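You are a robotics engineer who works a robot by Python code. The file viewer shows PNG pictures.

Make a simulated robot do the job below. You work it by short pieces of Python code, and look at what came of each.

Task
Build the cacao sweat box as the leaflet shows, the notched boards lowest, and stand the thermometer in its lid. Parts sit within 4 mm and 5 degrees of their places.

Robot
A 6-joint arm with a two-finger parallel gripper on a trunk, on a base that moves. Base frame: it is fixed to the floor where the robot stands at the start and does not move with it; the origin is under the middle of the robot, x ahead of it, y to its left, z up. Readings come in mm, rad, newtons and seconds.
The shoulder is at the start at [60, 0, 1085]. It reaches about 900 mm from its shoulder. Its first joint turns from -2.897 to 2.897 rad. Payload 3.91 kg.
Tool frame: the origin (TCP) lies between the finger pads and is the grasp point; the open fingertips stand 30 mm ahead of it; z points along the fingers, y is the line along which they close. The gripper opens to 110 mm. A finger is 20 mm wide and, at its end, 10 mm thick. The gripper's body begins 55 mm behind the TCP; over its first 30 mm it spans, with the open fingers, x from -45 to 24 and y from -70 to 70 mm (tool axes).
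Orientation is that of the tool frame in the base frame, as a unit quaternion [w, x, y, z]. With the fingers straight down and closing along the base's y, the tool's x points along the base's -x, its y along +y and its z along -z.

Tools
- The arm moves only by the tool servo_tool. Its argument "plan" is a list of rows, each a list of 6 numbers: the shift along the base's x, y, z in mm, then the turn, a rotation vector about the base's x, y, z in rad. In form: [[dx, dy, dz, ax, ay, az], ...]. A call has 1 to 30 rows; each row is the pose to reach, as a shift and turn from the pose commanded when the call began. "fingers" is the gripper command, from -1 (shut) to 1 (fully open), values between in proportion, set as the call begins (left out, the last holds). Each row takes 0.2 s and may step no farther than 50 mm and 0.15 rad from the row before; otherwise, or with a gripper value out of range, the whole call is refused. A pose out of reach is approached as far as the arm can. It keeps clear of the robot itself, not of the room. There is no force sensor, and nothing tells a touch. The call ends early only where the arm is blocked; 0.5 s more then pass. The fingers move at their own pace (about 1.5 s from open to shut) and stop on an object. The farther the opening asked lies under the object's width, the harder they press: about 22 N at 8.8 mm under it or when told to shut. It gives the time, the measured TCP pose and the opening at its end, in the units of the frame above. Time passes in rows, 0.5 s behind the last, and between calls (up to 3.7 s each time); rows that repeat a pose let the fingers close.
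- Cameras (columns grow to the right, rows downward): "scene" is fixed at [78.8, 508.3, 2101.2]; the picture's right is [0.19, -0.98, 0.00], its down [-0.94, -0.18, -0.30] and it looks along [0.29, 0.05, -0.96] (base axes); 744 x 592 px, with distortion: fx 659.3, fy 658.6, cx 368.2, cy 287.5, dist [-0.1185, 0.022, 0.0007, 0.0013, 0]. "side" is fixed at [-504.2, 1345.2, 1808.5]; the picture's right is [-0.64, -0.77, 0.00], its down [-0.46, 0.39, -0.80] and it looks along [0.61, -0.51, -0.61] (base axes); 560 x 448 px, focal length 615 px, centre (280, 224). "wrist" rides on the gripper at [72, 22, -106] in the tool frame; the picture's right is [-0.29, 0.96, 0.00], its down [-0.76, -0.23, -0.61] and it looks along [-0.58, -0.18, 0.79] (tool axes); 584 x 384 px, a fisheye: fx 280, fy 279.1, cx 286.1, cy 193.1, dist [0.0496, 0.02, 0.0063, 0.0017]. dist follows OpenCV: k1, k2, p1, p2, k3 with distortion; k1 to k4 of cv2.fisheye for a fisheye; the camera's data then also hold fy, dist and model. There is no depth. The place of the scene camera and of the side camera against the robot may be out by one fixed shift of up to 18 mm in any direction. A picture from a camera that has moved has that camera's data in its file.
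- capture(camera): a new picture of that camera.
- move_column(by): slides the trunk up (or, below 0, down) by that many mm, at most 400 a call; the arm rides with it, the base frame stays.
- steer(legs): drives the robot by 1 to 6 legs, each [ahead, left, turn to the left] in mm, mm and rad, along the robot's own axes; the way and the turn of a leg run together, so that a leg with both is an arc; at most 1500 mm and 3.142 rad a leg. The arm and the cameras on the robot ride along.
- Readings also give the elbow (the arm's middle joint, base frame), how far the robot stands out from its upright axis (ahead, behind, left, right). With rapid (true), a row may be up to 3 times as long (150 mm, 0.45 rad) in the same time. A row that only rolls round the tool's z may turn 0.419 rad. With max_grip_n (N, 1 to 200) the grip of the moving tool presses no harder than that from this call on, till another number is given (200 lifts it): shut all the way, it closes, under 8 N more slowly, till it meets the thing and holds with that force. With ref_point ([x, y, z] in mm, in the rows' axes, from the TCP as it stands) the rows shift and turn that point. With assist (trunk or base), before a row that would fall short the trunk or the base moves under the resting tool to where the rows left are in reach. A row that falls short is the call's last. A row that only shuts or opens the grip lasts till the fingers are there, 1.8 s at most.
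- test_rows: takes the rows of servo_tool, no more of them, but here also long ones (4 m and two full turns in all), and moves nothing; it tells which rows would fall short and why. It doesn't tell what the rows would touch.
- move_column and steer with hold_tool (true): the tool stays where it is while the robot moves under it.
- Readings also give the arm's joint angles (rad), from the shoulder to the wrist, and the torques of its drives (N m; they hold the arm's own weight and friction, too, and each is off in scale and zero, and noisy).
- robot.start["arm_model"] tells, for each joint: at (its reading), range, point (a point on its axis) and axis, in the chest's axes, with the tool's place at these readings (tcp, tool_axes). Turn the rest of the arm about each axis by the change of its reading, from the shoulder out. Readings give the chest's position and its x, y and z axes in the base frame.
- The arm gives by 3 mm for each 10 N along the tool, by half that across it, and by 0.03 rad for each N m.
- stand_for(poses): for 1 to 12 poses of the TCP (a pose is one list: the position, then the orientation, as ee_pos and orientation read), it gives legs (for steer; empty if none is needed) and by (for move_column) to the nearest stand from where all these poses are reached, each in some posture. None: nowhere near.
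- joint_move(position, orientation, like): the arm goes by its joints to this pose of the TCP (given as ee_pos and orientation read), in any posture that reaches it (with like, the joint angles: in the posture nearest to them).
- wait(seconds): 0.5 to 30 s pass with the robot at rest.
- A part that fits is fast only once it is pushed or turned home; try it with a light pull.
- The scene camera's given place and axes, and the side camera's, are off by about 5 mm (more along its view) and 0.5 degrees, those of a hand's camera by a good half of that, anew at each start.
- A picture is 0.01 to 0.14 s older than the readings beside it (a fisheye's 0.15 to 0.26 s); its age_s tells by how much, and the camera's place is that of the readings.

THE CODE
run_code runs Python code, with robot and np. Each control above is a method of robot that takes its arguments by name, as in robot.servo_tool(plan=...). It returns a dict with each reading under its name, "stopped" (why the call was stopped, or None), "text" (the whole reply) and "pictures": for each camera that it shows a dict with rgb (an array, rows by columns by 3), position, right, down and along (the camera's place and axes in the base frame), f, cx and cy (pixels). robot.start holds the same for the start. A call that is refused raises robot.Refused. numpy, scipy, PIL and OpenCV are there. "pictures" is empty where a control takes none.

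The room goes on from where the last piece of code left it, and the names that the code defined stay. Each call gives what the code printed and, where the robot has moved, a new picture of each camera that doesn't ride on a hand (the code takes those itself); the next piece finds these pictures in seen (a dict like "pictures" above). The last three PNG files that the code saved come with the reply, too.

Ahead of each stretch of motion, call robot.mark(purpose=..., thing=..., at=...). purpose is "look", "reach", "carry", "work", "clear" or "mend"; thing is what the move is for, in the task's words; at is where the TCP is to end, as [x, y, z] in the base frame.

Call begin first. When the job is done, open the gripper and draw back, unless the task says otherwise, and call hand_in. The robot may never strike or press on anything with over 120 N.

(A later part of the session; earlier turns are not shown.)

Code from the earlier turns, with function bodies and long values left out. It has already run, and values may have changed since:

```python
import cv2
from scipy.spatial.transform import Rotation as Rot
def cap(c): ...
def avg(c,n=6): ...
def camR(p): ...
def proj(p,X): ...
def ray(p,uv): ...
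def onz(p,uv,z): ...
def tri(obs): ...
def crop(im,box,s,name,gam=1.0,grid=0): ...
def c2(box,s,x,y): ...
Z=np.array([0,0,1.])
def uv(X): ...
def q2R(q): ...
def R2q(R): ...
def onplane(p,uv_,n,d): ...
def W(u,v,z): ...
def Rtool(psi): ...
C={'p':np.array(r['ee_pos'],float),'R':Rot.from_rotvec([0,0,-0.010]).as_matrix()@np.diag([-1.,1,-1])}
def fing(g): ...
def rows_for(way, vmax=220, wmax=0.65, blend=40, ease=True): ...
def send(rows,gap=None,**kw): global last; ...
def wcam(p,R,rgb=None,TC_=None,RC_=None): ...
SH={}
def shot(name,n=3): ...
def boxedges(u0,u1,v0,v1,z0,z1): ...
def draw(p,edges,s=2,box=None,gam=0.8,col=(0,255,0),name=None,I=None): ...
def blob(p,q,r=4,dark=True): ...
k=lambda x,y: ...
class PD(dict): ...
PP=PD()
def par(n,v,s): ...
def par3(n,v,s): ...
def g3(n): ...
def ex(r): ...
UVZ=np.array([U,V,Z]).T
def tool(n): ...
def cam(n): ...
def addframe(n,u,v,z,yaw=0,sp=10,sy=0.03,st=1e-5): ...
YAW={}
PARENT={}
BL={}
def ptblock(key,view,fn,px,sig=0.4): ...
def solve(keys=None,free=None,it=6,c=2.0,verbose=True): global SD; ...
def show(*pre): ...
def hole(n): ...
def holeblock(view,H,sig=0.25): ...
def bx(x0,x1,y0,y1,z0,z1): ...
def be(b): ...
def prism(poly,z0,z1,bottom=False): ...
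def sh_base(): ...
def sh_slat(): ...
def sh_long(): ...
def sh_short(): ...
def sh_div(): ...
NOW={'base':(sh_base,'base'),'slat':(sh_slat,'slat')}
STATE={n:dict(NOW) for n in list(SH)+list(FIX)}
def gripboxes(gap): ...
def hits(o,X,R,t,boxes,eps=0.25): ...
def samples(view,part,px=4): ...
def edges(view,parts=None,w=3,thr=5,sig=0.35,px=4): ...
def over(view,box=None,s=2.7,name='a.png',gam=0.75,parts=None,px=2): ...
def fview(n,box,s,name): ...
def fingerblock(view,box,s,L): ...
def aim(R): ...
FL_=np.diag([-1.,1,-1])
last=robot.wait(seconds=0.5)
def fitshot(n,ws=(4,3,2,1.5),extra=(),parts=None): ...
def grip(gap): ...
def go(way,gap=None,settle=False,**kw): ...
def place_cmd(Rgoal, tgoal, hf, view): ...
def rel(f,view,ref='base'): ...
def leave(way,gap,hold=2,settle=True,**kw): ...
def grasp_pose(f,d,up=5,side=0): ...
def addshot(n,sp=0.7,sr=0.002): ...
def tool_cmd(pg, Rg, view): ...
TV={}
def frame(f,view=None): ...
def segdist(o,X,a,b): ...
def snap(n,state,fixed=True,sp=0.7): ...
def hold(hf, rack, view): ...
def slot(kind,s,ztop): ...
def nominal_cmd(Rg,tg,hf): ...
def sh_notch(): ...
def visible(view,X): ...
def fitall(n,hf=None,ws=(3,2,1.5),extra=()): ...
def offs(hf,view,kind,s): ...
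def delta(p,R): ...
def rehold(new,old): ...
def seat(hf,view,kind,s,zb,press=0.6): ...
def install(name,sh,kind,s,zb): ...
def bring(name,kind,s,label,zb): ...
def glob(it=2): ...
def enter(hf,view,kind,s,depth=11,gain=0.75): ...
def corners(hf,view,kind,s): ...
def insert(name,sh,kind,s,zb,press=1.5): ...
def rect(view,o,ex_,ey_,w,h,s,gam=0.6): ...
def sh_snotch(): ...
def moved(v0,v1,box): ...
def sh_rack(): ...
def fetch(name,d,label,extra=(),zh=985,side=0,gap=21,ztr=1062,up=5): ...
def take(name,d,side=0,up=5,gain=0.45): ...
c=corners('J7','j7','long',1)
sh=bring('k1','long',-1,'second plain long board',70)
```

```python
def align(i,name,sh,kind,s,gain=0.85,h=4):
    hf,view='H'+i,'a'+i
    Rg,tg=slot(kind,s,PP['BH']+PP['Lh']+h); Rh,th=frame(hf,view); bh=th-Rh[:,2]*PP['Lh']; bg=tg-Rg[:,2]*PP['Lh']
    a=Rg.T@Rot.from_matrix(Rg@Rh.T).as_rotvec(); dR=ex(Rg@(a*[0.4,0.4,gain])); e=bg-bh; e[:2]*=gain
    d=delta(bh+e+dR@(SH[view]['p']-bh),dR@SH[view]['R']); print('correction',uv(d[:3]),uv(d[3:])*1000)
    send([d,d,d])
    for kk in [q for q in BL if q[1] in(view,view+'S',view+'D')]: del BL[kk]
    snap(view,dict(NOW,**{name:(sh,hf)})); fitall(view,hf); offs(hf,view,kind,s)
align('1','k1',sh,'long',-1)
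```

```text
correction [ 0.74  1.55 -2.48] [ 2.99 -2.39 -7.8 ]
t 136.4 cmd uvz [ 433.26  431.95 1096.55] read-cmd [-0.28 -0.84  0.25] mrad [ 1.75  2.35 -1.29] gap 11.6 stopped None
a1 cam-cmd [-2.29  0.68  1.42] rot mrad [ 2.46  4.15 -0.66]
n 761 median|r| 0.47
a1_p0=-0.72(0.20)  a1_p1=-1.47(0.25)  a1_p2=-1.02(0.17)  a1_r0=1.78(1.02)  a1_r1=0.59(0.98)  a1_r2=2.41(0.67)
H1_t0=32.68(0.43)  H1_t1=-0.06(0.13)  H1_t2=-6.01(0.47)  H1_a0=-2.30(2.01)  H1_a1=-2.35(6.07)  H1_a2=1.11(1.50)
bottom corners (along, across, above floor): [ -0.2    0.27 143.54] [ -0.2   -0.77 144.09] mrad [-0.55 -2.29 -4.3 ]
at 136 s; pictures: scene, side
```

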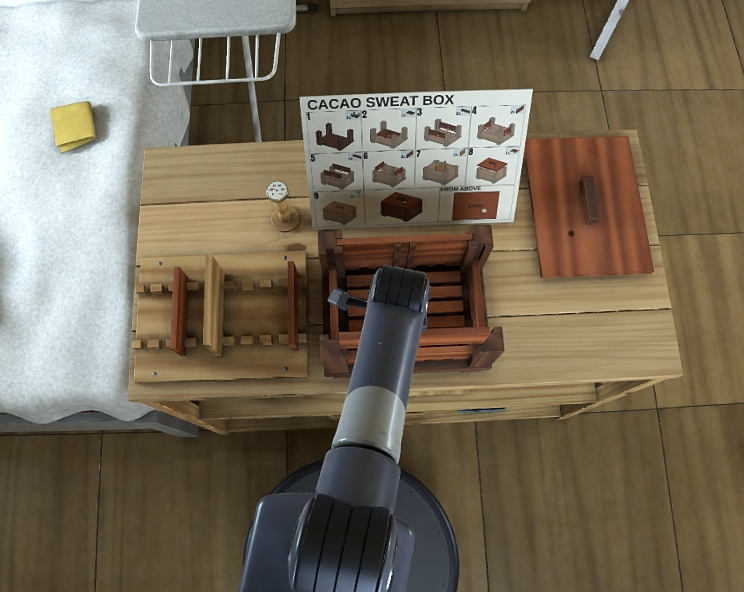

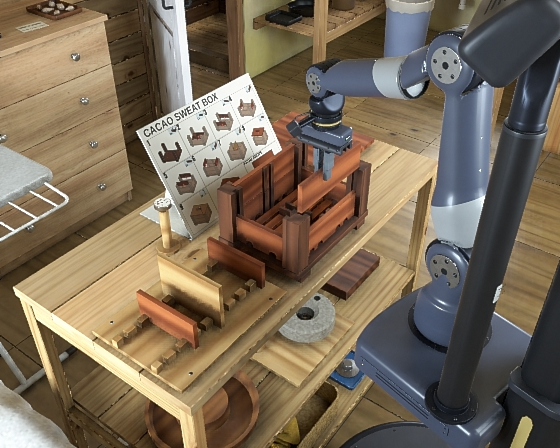

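```python
def insert(name,sh,kind,s,zb,press=0.8,gain=0.7):
    i=name[1:]; enter('H'+i,'a'+i,kind,s,gain=gain)
    rehold('I'+i,'H'+i); snap('i'+i,dict(NOW,**{name:(sh,'I'+i)})); fitall('i'+i,'I'+i); offs('I'+i,'i'+i,kind,s)
    c=corners('I'+i,'i'+i,kind,s)
    if not (c[:,2].max()<PP['BH']-7 and abs(PP['i%s_p2'%i])<2.5): over('i'+i); raise RuntimeError('not entered')
    seat('I'+i,'i'+i,kind,s,zb,press=press)
    rehold('J'+i,'I'+i); snap('j'+i,dict(NOW,**{name:(sh,'J'+i)})); fitall('j'+i,'J'+i); offs('J'+i,'j'+i,kind,s)
    c=corners('J'+i,'j'+i,kind,s); over('j'+i); assert abs(c[:,2].mean()-zb)<3
    install(name,sh,kind,s,zb)
insert('k1',sh,'long',-1,70,gain=0.5)
fetch('k0',12,'first plain short board',extra=('Bk1','k0_'))
```

```text
correction [ 0.03 -0.19  0.31] [ 1.15 -0.33  2.15]
t 138.1 cmd uvz [ 433.29  431.77 1081.86] read-cmd [-0.31 -3.32  1.94] mrad [-0.98  1.45 -1.88] gap 11.6 stopped None
i1 cam-cmd [-1.84 -2.21  3.73] rot mrad [ 0.99  2.45 -0.62]
n 816 median|r| 0.43
i1_p0=-0.88(0.19)  i1_p1=-3.39(0.24)  i1_p2=0.74(0.16)  i1_r0=1.82(1.05)  i1_r1=-0.65(0.99)  i1_r2=-2.15(0.65)
I1_t0=32.29(0.69)  I1_t1=0.02(0.12)  I1_t2=-7.94(0.59)  I1_a0=-3.62(1.94)  I1_a1=29.99(7.37)  I1_a2=3.33(1.43)
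bottom corners (along, across, above floor): [ -0.76   0.21 132.7 ] [ -0.88  -0.85 125.18] mrad [-0.17 31.24 -4.43]
to go [  0.16   1.56 -60.82] [-31.24  -0.07   4.43]
t 139.5 cmd uvz [ 433.38  432.7  1021.03] read-cmd [ 0.71  0.52 22.37] mrad [11.24  6.57  1.01] gap 11.8 stopped stopped in row 5: the arm was blocked; the commanded pose is now the measured one
clock: 139.5
ee_pos: [323.7, 520.9, 1043.4]
orientation: [0.002, 0.623, 0.782, -0.004]
finger_gap: 11.8
joint angles: [0.01, 0.374, 0.0, 1.691, -0.01, 1.077, 1.332]
joint torques: [1.76, -11.83, 0.48, -6.57, -0.04, -0.27, 0.05]
elbow: [42.2, 528.5, 1432.8]
joints allow a turn about the tool's z of: [1.571, -4.189]
trunk travel left (down, up): [-525.0, 65.0]
robot x, y, heading: [-122.8, 531.5, -0.012]
stands out: [507.0, 296.0, 296.0, 296.0]
chest position: [-122.5, 528.9, 1084.7]
chest axes: [[1.0, -0.008, -0.0003], [0.008, 1.0, -0.0007], [0.0003, 0.0007, 1.0]]
stopped in row 5: the arm was blocked; the commanded pose is now the measured one
Traceback (most recent call last):
  File "code53", line 7, in insert
    seat('I'+i,'i'+i,kind,s,zb,press=press)
    ~~~~^^^^^^^^^^^^^^^^^^^^^^^^^^^^^^^^^^^
  File "code32", line 5, in seat
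    return go([(C['p']+d[:3],ex(d[3:])@C['R'])],vmax=110,settle=True)
  File "code23", line 12, in go
    return send(rows,gap)
  File "code8", line 42, in send
    if r['stopped']: print(r['text']); raise RuntimeError('stopped')
                                       ^^^^^^^^^^^^^^^^^^^^^^^^^^^^^
RuntimeError: stopped
at 140 s; pictures: scene, side
```

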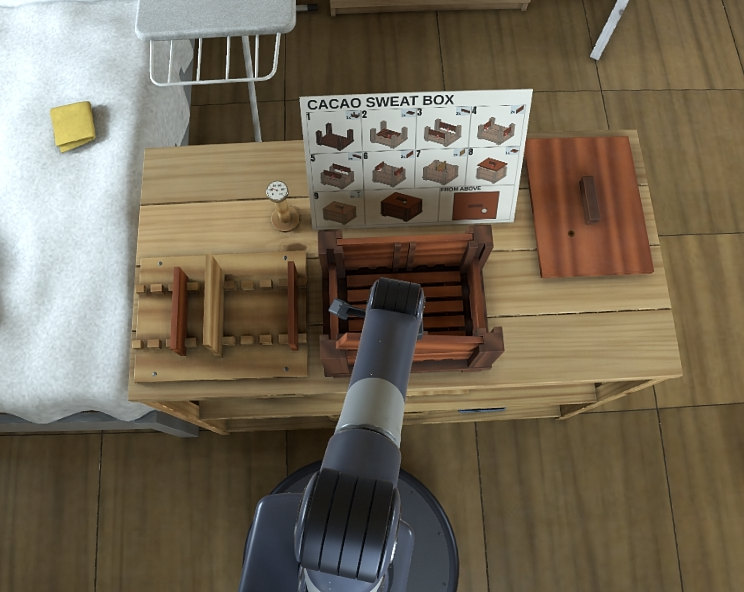

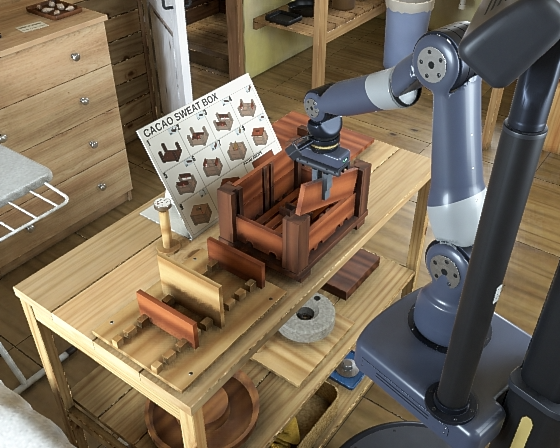

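```python
C['p']=np.array(last['ee_pos'],float); C['R']=q2R(last['orientation'])
print(uv(C['p']))
last=robot.wait(seconds=0.5); print(uv(np.array(last['ee_pos'])),last['joint torques'],last['finger_gap'])
PARENT['X1']='tool'; YAW['X1']=0; par3('X1_t',[33,0,-5],[8,0.5,10]); par3('X1_a',[0,0.3,0],[0.01,0.15,0.01])
snap('x1',dict(NOW,k1=(sh_long,'X1')),sp=2)
crop(cam('x1'),(0,0,584,290),2.7,'a.png',0.8); crop(cam('x1D'),(270,130,390,260),11,'b.png',0.7,10); crop(cam('x1S'),(310,300,520,390),7.5,'c.png',0.7,10)
```

```text
[ 434.1   433.22 1043.4 ]
[ 434.1   433.22 1043.4 ] [2.26, -12.62, 0.52, -7.27, -0.13, -0.26, -0.06] 11.8
x1 cam-cmd [-1.91 -0.91  0.77] rot mrad [-0.89  1.66  0.23]
at 140 s; pictures: scene, side, a.png, b.png, c.png
```

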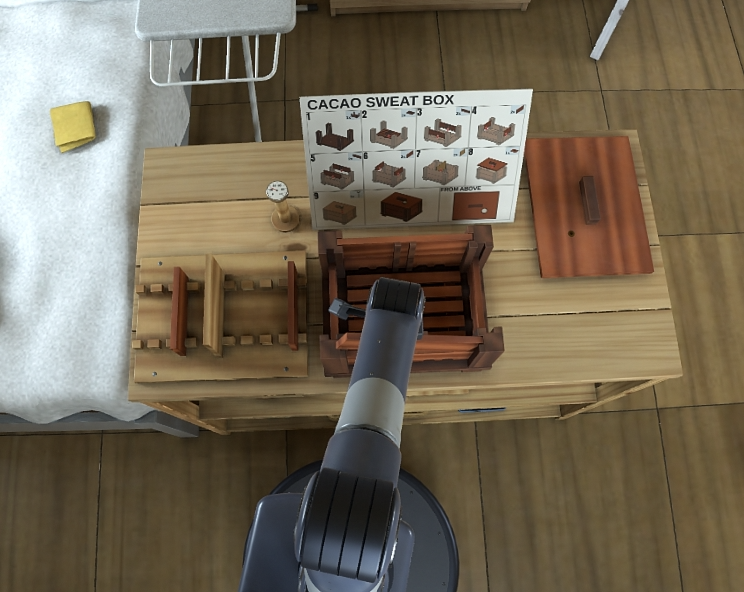

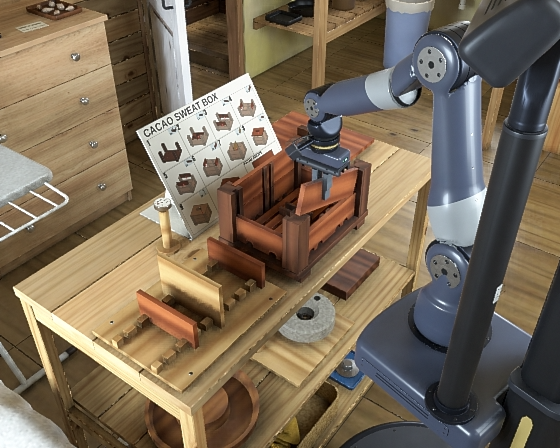

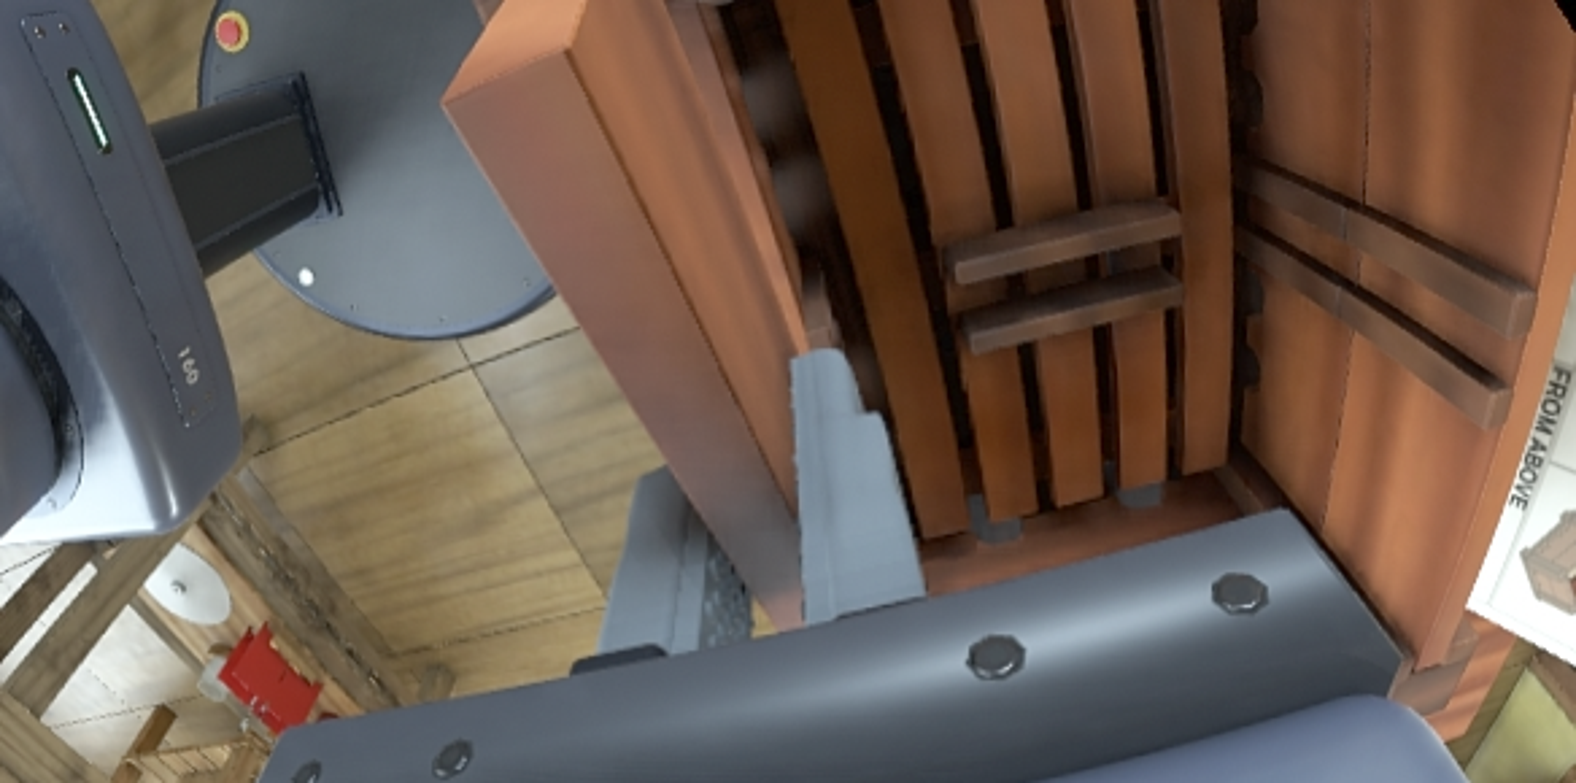

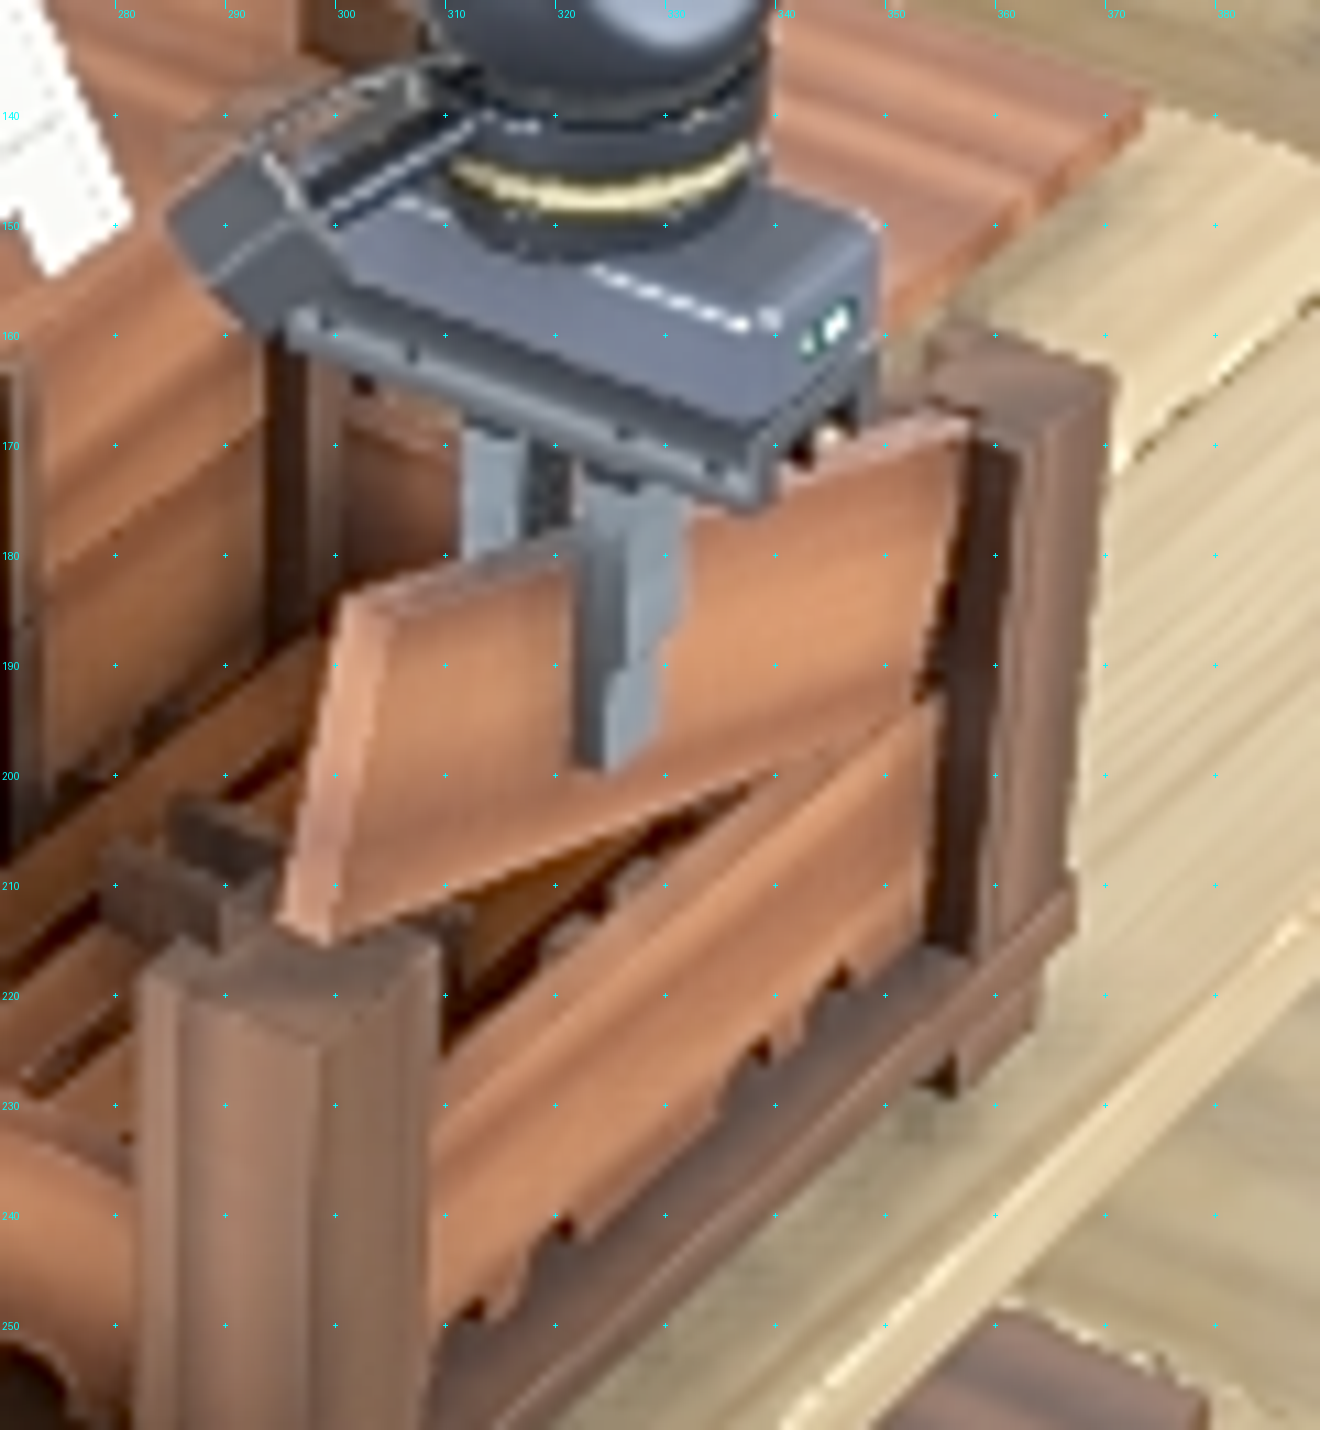

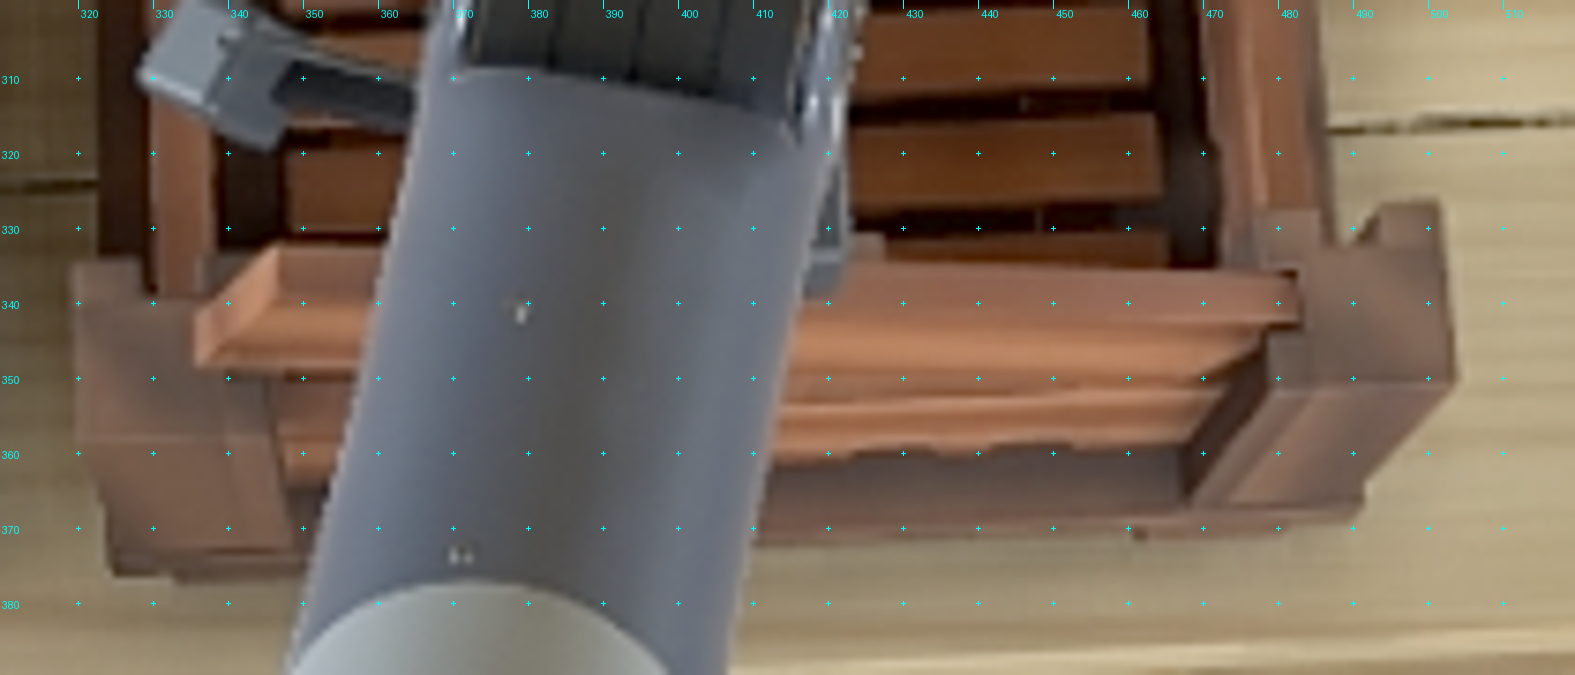

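```python
def bp(view,f,P): R,t=frame(f,view); return np.array(P)@R.T+t
def cornerblock(view,f,L,sig):
    ptblock(('pt',view,f),view,lambda:bp(view,f,[[a*PP['LL'],b*PP['Lt']/2,-c*PP['Lh']] for (a,b,c),q in L]),[q for _,q in L],sig)
cornerblock('x1','X1',[((-1,-1,0),k(441,101)),((-1,1,0),k(567,47))],0.7)
cornerblock('x1D','X1',[((-1,-1,0),(304.8,185.6)),((-1,1,0),(300.3,183.8)),((-1,-1,1),(299.3,215.3)),((-1,1,1),(294.5,213.3)),((1,-1,0),(357.8,168.6))],0.6)
cornerblock('x1S','X1',[((-1,1,0),(346.3,332.4)),((-1,-1,0),(346.8,339.8)),((-1,-1,1),(336,348.3)),((1,-1,0),(482.7,342.5))],0.6)
solve(keys=lambda k:k[0]=='pt',free=lambda q:q.startswith('X1'),it=8,c=10); show('X1')
fitall('x1','X1',ws=(4,3,2,1.5)); offs('X1','x1','long',-1)
over('x1'); over('x1S',(310,300,520,390),7.5,'b.png',px=1); over('x1D',(270,130,390,260),9,'c.png',px=1)
```

```text
n 22 median|r| 0.83
X1_t0=41.12(0.19)  X1_t1=-0.28(0.32)  X1_t2=5.49(0.66)  X1_a0=2.31(7.50)  X1_a1=301.90(5.11)  X1_a2=0.89(2.97)
n 905 median|r| 0.47
x1_p0=-0.74(0.14)  x1_p1=-2.47(0.17)  x1_p2=-1.22(0.17)  x1_r0=1.41(0.96)  x1_r1=-1.01(0.98)  x1_r2=-0.56(0.58)
X1_t0=40.77(0.11)  X1_t1=-0.04(0.14)  X1_t2=5.26(0.40)  X1_a0=-0.90(2.00)  X1_a1=312.56(3.22)  X1_a2=0.52(1.44)
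bottom corners (along, across, above floor): [ -7.89   0.85 141.47] [-19.06   0.17  68.99] mrad [ -3.26 305.87  -2.38]
at 140 s; pictures: a.png, b.png, c.png
```

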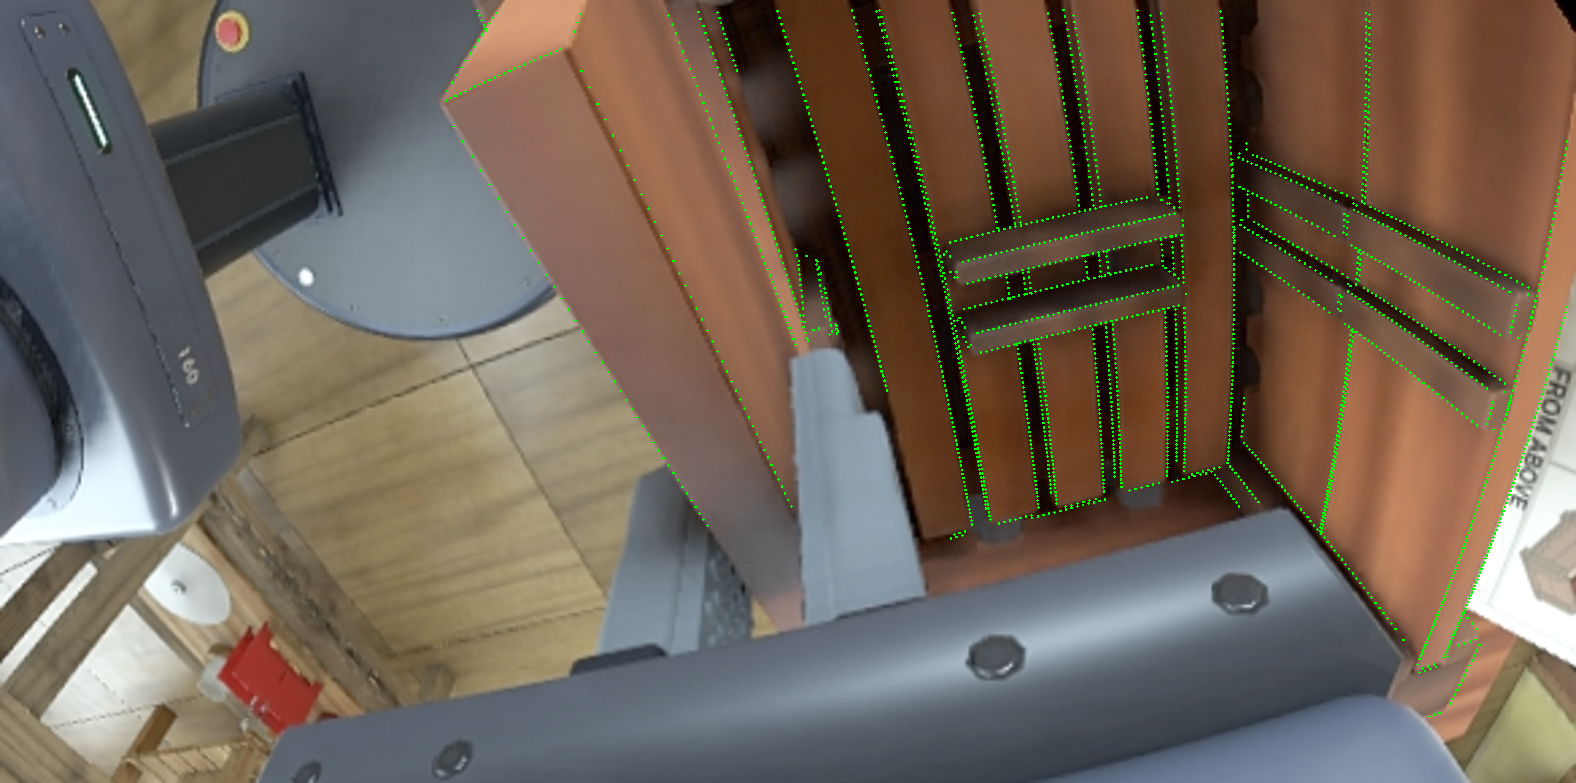

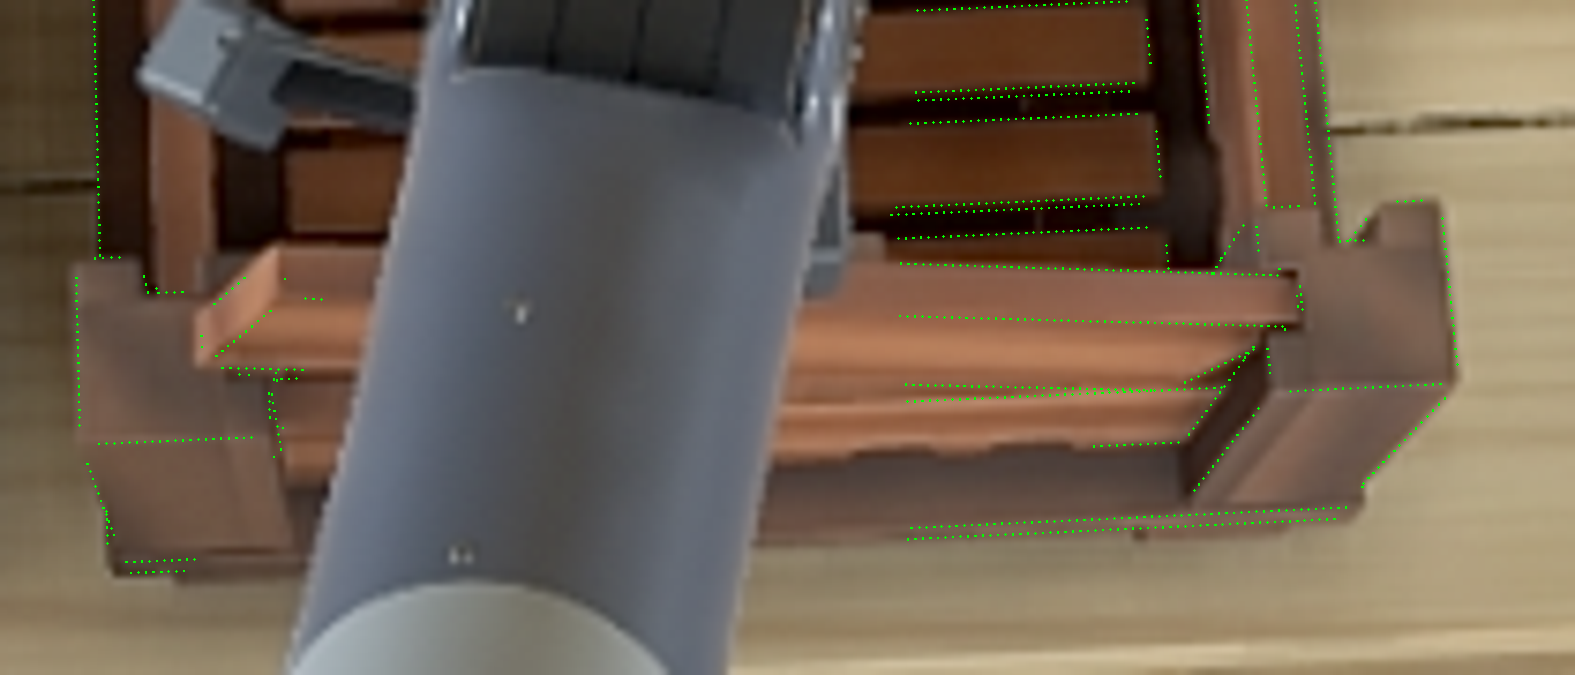

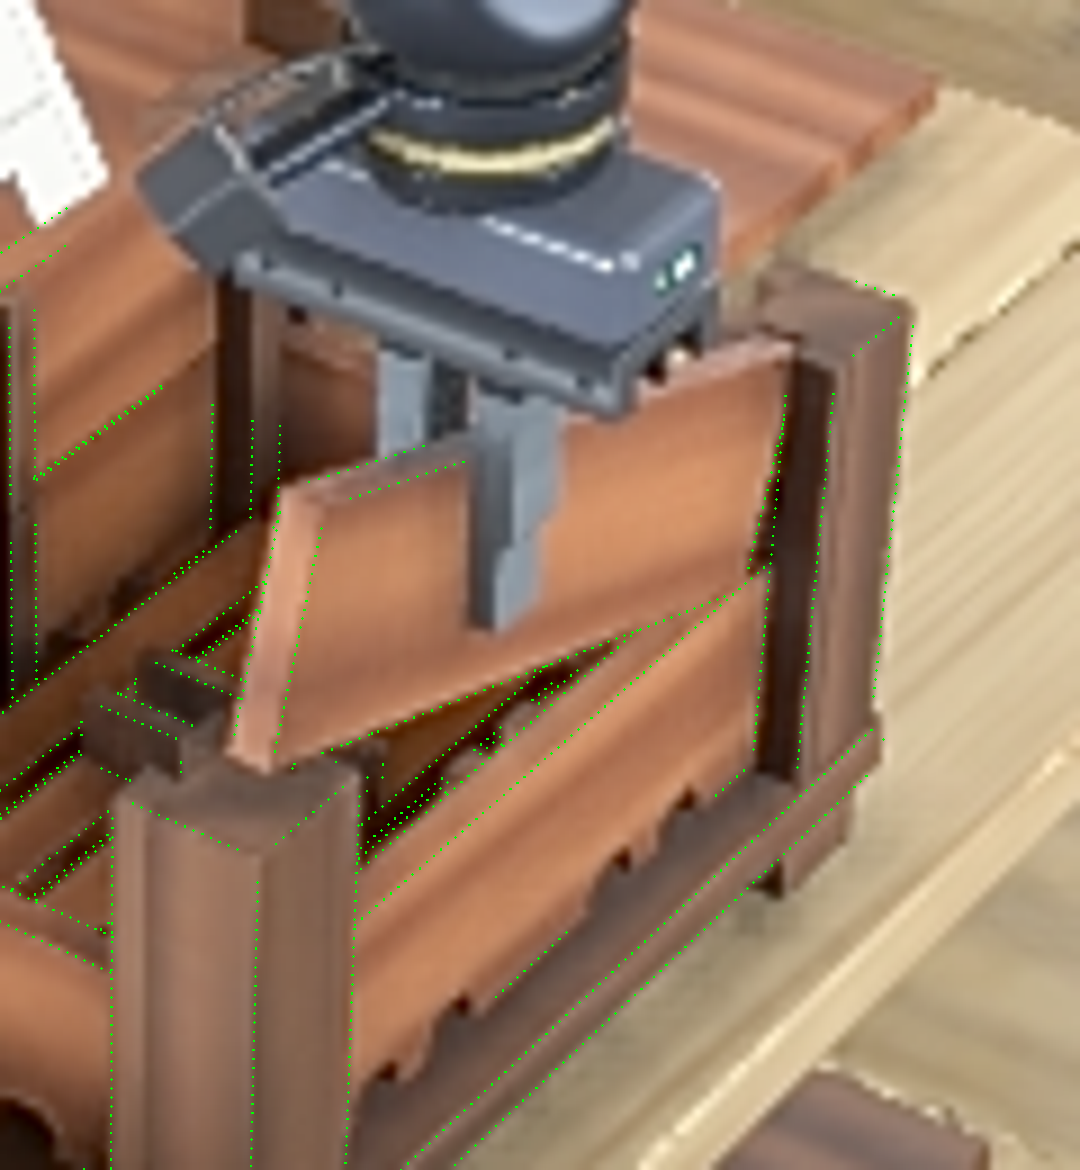

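```python
EP={v:0 for v in STATE}; CUR=[0]
def newepoch(views):
    o=CUR[0]; CUR[0]=o+1; par3('bd%d_'%CUR[0],g3('bd%d_'%o) if o else [0,0,0],[1.5,1.5,0.008])
    for v in views: EP[v]=CUR[0]
def frame(f,view=None):
    if f=='tool': return tool(TV.get(view,view))
    R=ex(g3(f+'_a'))@ex([0,0,YAW[f]]); t=g3(f+'_t'); pa=PARENT.get(f)
    if f=='base':
        e=EP.get(view,CUR[0])
        if e: d=g3('bd%d_'%e); t=t+[d[0],d[1],0]; R=ex([0,0,d[2]])@R
    if pa is None: return UVZ@R,UVZ@t
    R0,t0=frame(pa,view)
    if pa=='tool': R0=R0@FL_
    return R0@R,t0+R0@t
_snap0=snap
def snap(n,state,fixed=True,sp=0.7):
    _snap0(n,state,fixed,sp)
    for v in(n,n+'S',n+'D'): EP[v]=CUR[0]
newepoch(['x1','x1S','x1D'])
fitall('x1','X1',ws=(2,1.5),extra=('bd1',)); offs('X1','x1','long',-1)
def swing(hf,view,kind,s,corner,tilt,n,lift=0):
    # turn and shift the held board about its -x bottom corner; corner: (along, across, height) to reach
    R0,t0=slot(kind,s,0); Rh,th=frame(hf,view); L=PP['LL']; c0=th+Rh@np.array([-L,0,-PP['Lh']]); c1=t0+R0@(np.array(corner)+[-L,0,0])
    a=Rot.from_matrix(R0@ex([0,tilt,0])@Rh.T).as_rotvec(); rows=[]
    for t in (1-np.cos(np.linspace(0,np.pi,n+1)[1:]))/2:
        dR=ex(a*t); rows.append(delta(c0+(c1-c0)*t+Z*lift*np.sqrt(max(0,np.sin(np.pi*t)))+dR@(SH[view]['p']-c0),dR@SH[view]['R']))
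    return np.array(rows+[rows[-1]]*2)
rows=swing('X1','x1','long',-1,(0.3,0,145.5),0.047,9,lift=2.0)
print(robot.test_rows(plan=rows.tolist())['text']); print(np.c_[uv(rows[:,:3]),uv(rows[:,3:])])
```

```text
n 1597 median|r| 0.41
x1_p0=-0.54(0.16)  x1_p1=-2.33(0.20)  x1_p2=-1.24(0.17)  x1_r0=1.55(0.97)  x1_r1=-1.19(0.98)  x1_r2=-1.29(0.88)
bd1_0=0.20(0.10)  bd1_1=0.10(0.11)  bd1_2=-0.92(0.79)
X1_t0=40.77(0.11)  X1_t1=-0.07(0.14)  X1_t2=5.19(0.40)  X1_a0=-1.04(1.97)  X1_a1=312.26(3.27)  X1_a2=0.54(1.47)
bottom corners (along, across, above floor): [ -7.83   0.77 141.35] [-18.99   0.14  68.9 ] mrad [ -3.26 305.71  -2.14]
every row is in reach
[[-0.02 -0.04  1.46 -0.01 -0.    0.  ]
 [-0.08 -0.13  4.47 -0.03 -0.    0.  ]
 [-0.17 -0.17  8.65 -0.06 -0.    0.  ]
 [-0.28 -0.08 13.41 -0.11 -0.    0.  ]
 [-0.41  0.19 18.11 -0.15 -0.    0.  ]
 [-0.52  0.61 22.17 -0.19 -0.    0.  ]
 [-0.62  1.06 25.17 -0.23 -0.    0.  ]
 [-0.68  1.41 26.83 -0.25 -0.    0.  ]
 [-0.71  1.54 26.99 -0.26 -0.    0.  ]
 [-0.71  1.54 26.99 -0.26 -0.    0.  ]
 [-0.71  1.54 26.99 -0.26 -0.    0.  ]]
at 140 s; pictures: scene, side
```

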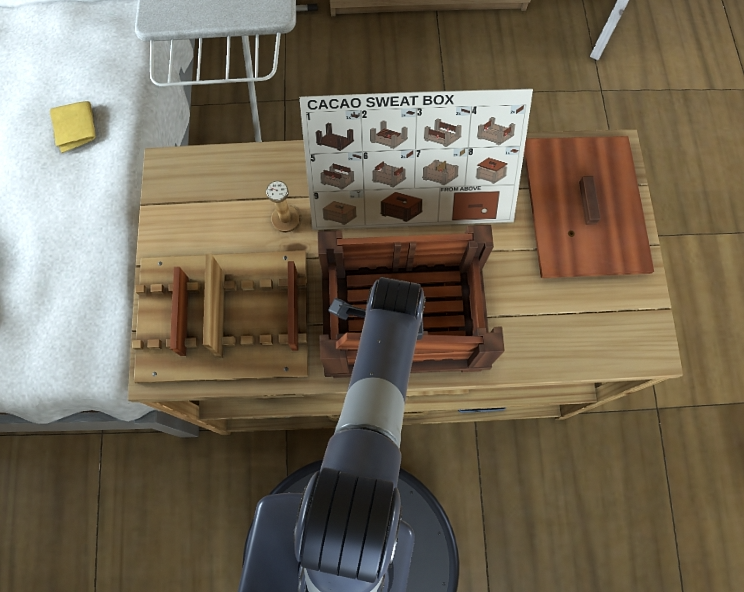

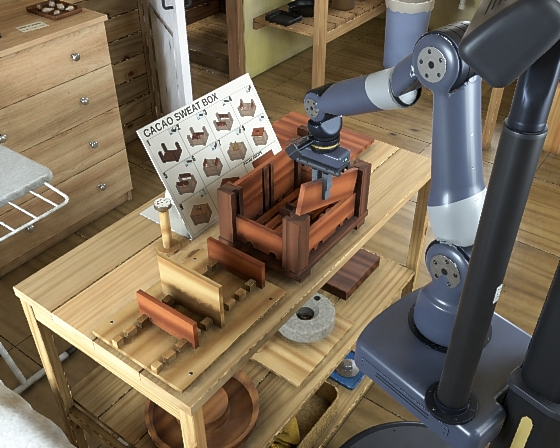

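```python
robot.mark(purpose='mend',thing='second plain long board, caught on the post',at=(C['p']+rows[-1,:3]).tolist())
C['p']=C['p']+UVZ@g3('x1_p'); C['R']=ex(UVZ@g3('x1_r'))@C['R']
send(rows)
def rehold2(new,old):
    PARENT[new]='tool'; YAW[new]=0; par3(new+'_t',g3(old+'_t'),[2,0.2,2]); par3(new+'_a',g3(old+'_a'),[0.003,0.03,0.003])
rehold2('Y1','X1'); snap('y1',dict(NOW,k1=(sh_long,'Y1')),sp=1.5); fitall('y1','Y1',ws=(4,3,2,1.5),extra=('bd1',)); offs('Y1','y1','long',-1)
over('y1'); over('y1S',(310,300,520,390),7.5,'b.png',px=1); over('y1D',(270,130,390,260),9,'c.png',px=1)
```

```text
t 142.3 cmd uvz [ 432.85  432.43 1069.15] read-cmd [ 1.61  0.6  -0.75] mrad [-0.71 -3.13 -0.92] gap 11.8 stopped None
y1 cam-cmd [-0.43  1.38  1.81] rot mrad [ 1.05 -2.91 -0.32]
n 1527 median|r| 0.41
y1_p0=0.52(0.19)  y1_p1=-0.84(0.24)  y1_p2=-1.26(0.16)  y1_r0=2.05(0.94)  y1_r1=-5.29(0.94)  y1_r2=0.02(0.97)
bd1_0=0.26(0.10)  bd1_1=0.00(0.12)  bd1_2=-0.49(0.83)
Y1_t0=40.91(0.13)  Y1_t1=0.02(0.12)  Y1_t2=5.47(0.47)  Y1_a0=-2.75(1.56)  Y1_a1=314.63(4.02)  Y1_a2=-0.62(1.44)
bottom corners (along, across, above floor): [  0.58   0.92 144.39] [  0.26   0.55 132.01] mrad [ 3.76 51.45 -1.64]
at 142 s; pictures: scene, side, a.png, b.png, c.png
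```

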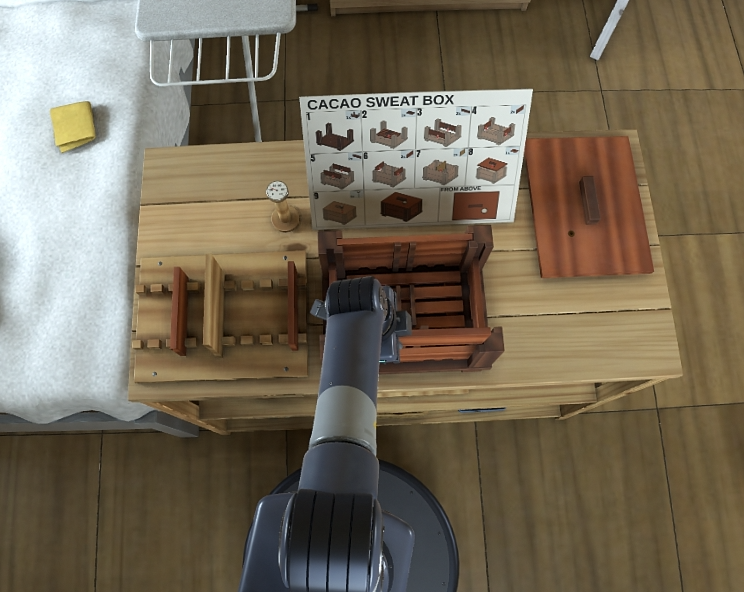

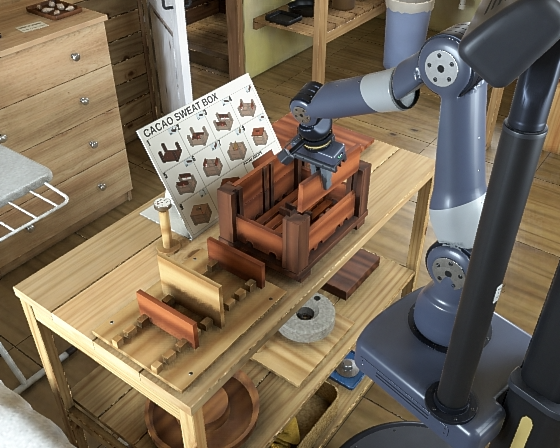

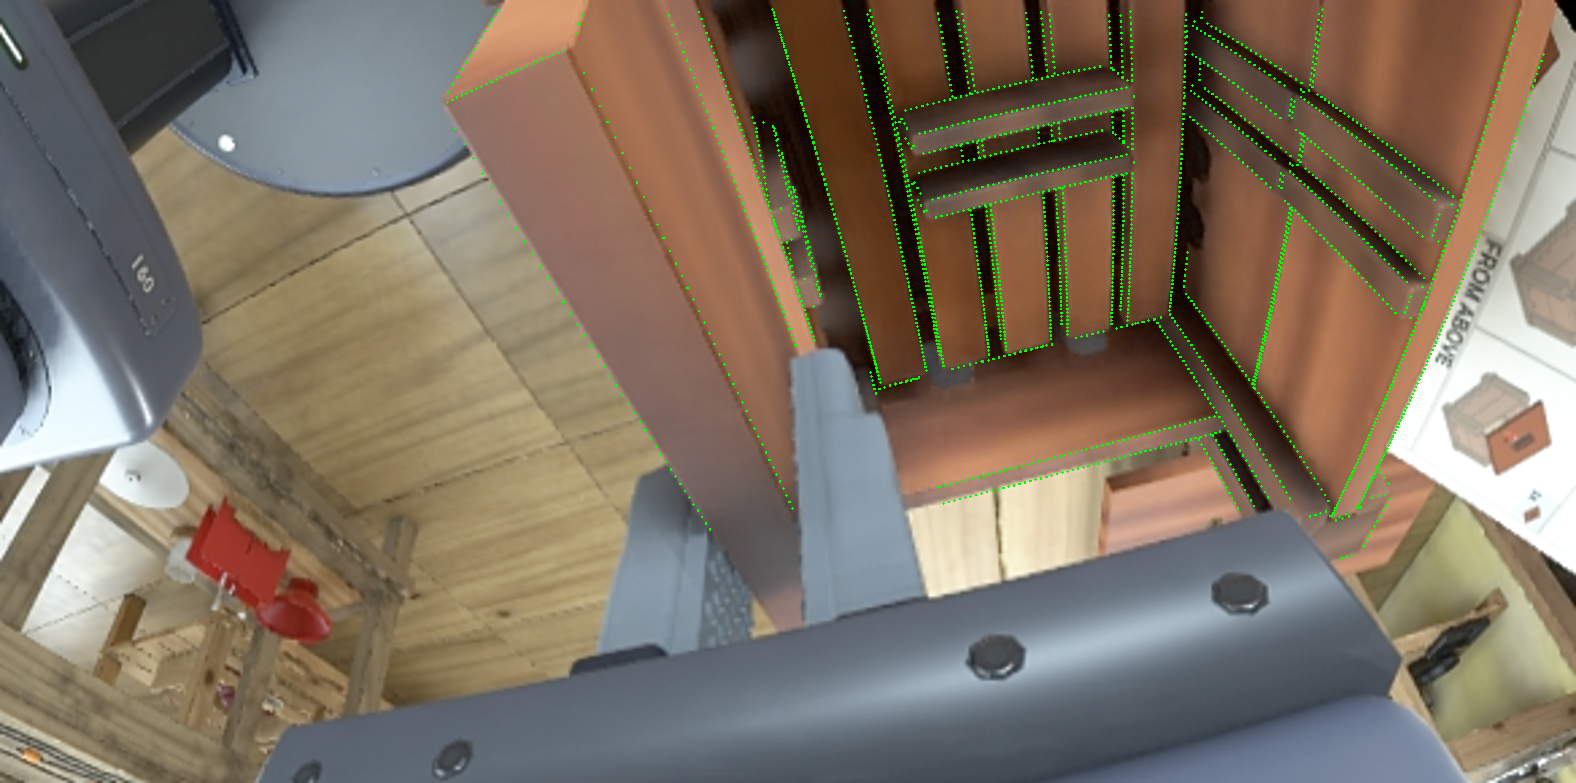

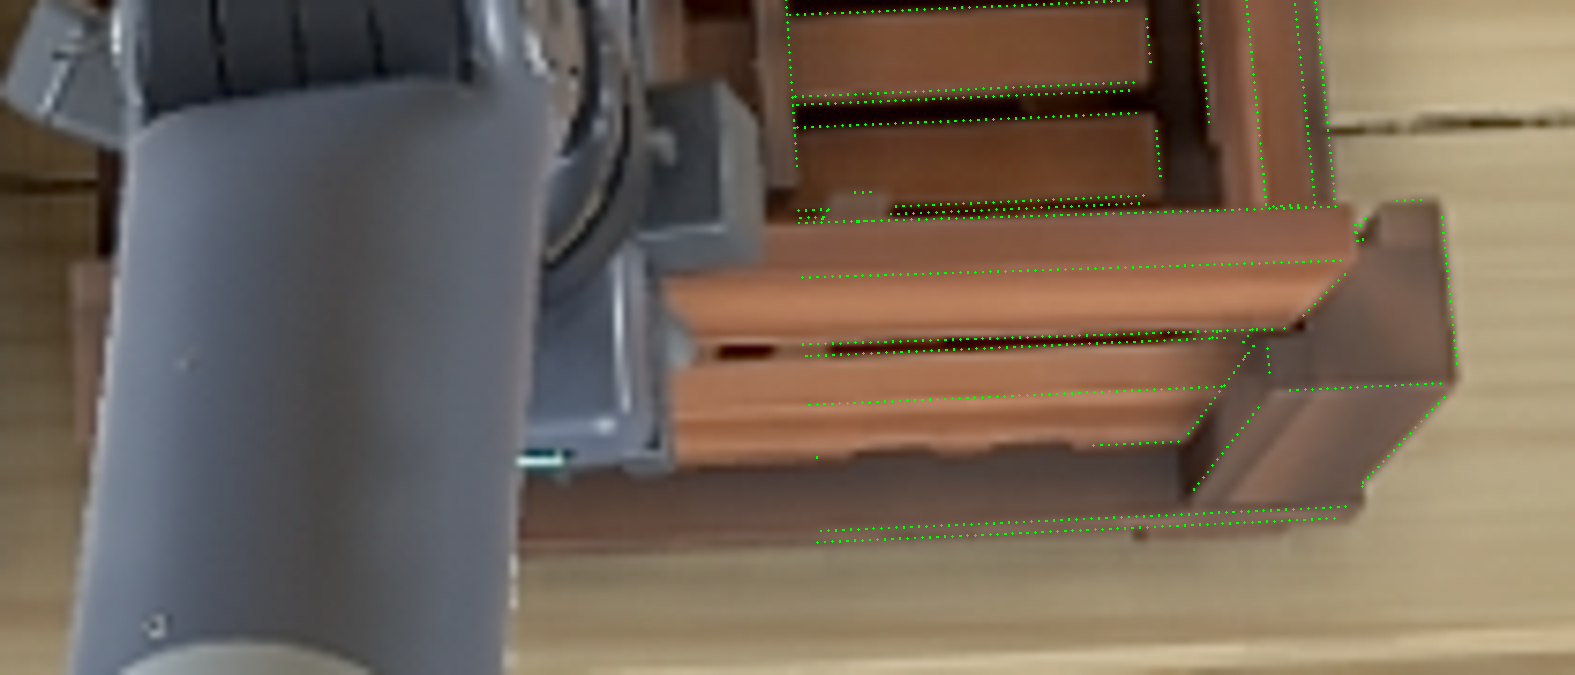

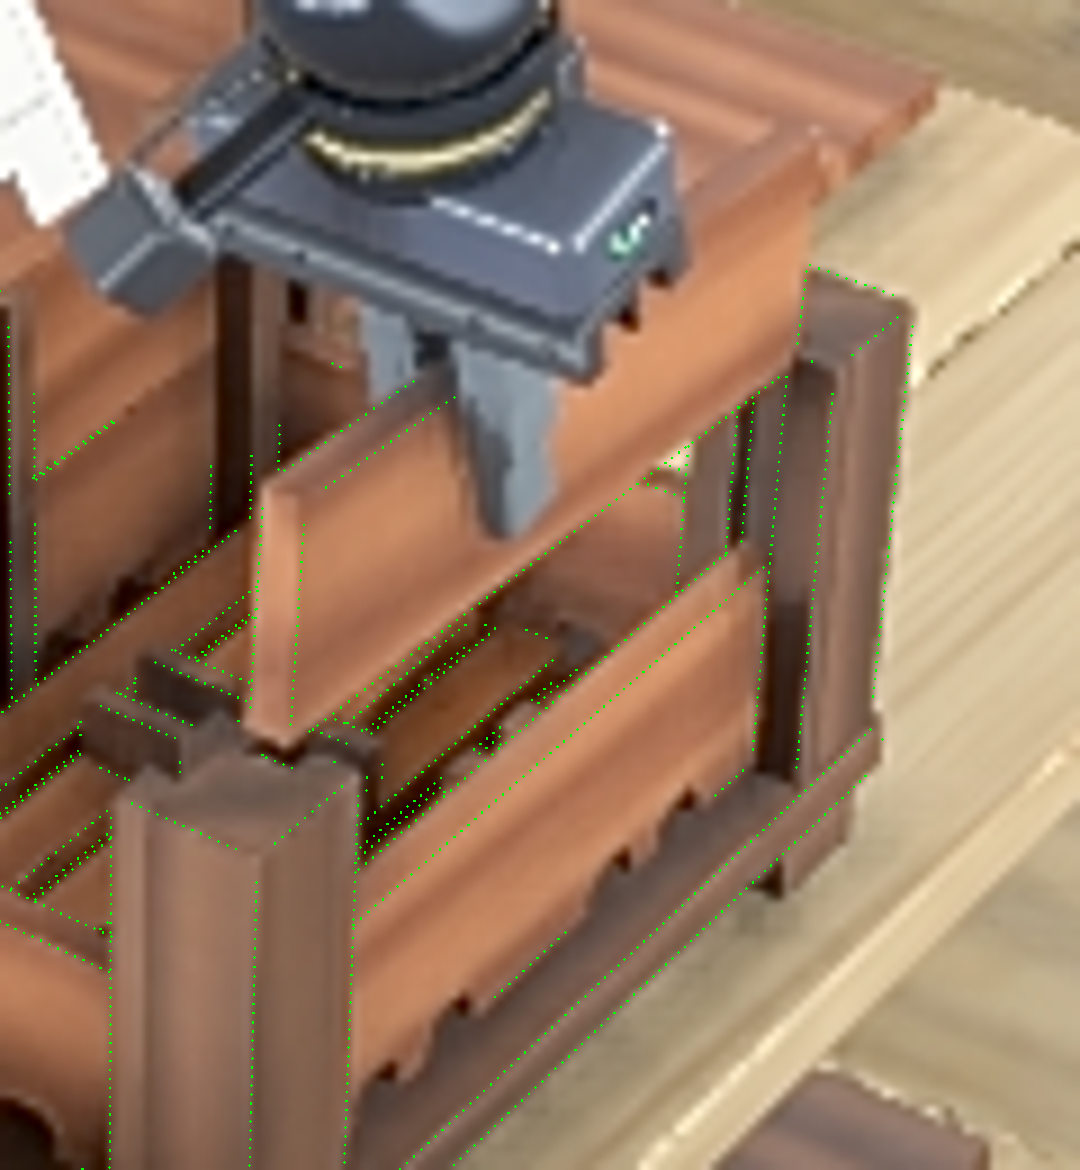

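```python
r1_=swing('Y1','y1','long',-1,(0.5,0.05,143.0),0.045,2)[:2]
r2_=swing('Y1','y1','long',-1,(0.5,0.05,135.0),0.015,4)[-3]
rows=[r1_[1],r1_[1]]+[r1_[1]+(r2_-r1_[1])*t for t in(.25,.5,.75,1,1,1)]
send(rows)
rehold2('Z1','Y1'); snap('z1',dict(NOW,k1=(sh_long,'Z1')),sp=1.5); fitall('z1','Z1',ws=(4,3,2,1.5),extra=('bd1',)); offs('Z1','z1','long',-1)
def handdiff(a,b,box=(150,0,300,150)):
    f=lambda n:cv2.cvtColor(SH[n]['raw']['rgb'],cv2.COLOR_RGB2GRAY).astype(np.float32)
    return np.dstack([f(a),f(b),f(b)]).clip(0,255).astype(np.uint8)
crop(handdiff('y1','z1'),(120,0,400,240),5,'a.png',0.8); over('z1D',(270,130,390,260),9,'c.png',px=1)
```

```text
t 144.0 cmd uvz [ 432.32  434.33 1062.82] read-cmd [-0.39  1.04  1.98] mrad [ 0.19 -0.82  1.67] gap 11.8 stopped None
z1 cam-cmd [-0.34  1.78  3.92] rot mrad [ 0.91 -1.27  1.93]
n 1540 median|r| 0.41
z1_p0=0.17(0.19)  z1_p1=-1.42(0.23)  z1_p2=0.35(0.16)  z1_r0=1.51(0.91)  z1_r1=-4.37(0.93)  z1_r2=2.40(0.98)
bd1_0=0.23(0.10)  bd1_1=0.01(0.12)  bd1_2=-0.56(0.84)
Z1_t0=40.88(0.13)  Z1_t1=0.04(0.13)  Z1_t2=5.50(0.48)  Z1_a0=-3.65(1.57)  Z1_a1=317.03(4.09)  Z1_a2=-1.18(1.48)
bottom corners (along, across, above floor): [  0.87  -0.47 136.84] [  0.84  -0.09 132.79] mrad [-1.74 16.84  1.57]
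at 144 s; pictures: scene, side, a.png, c.png
```

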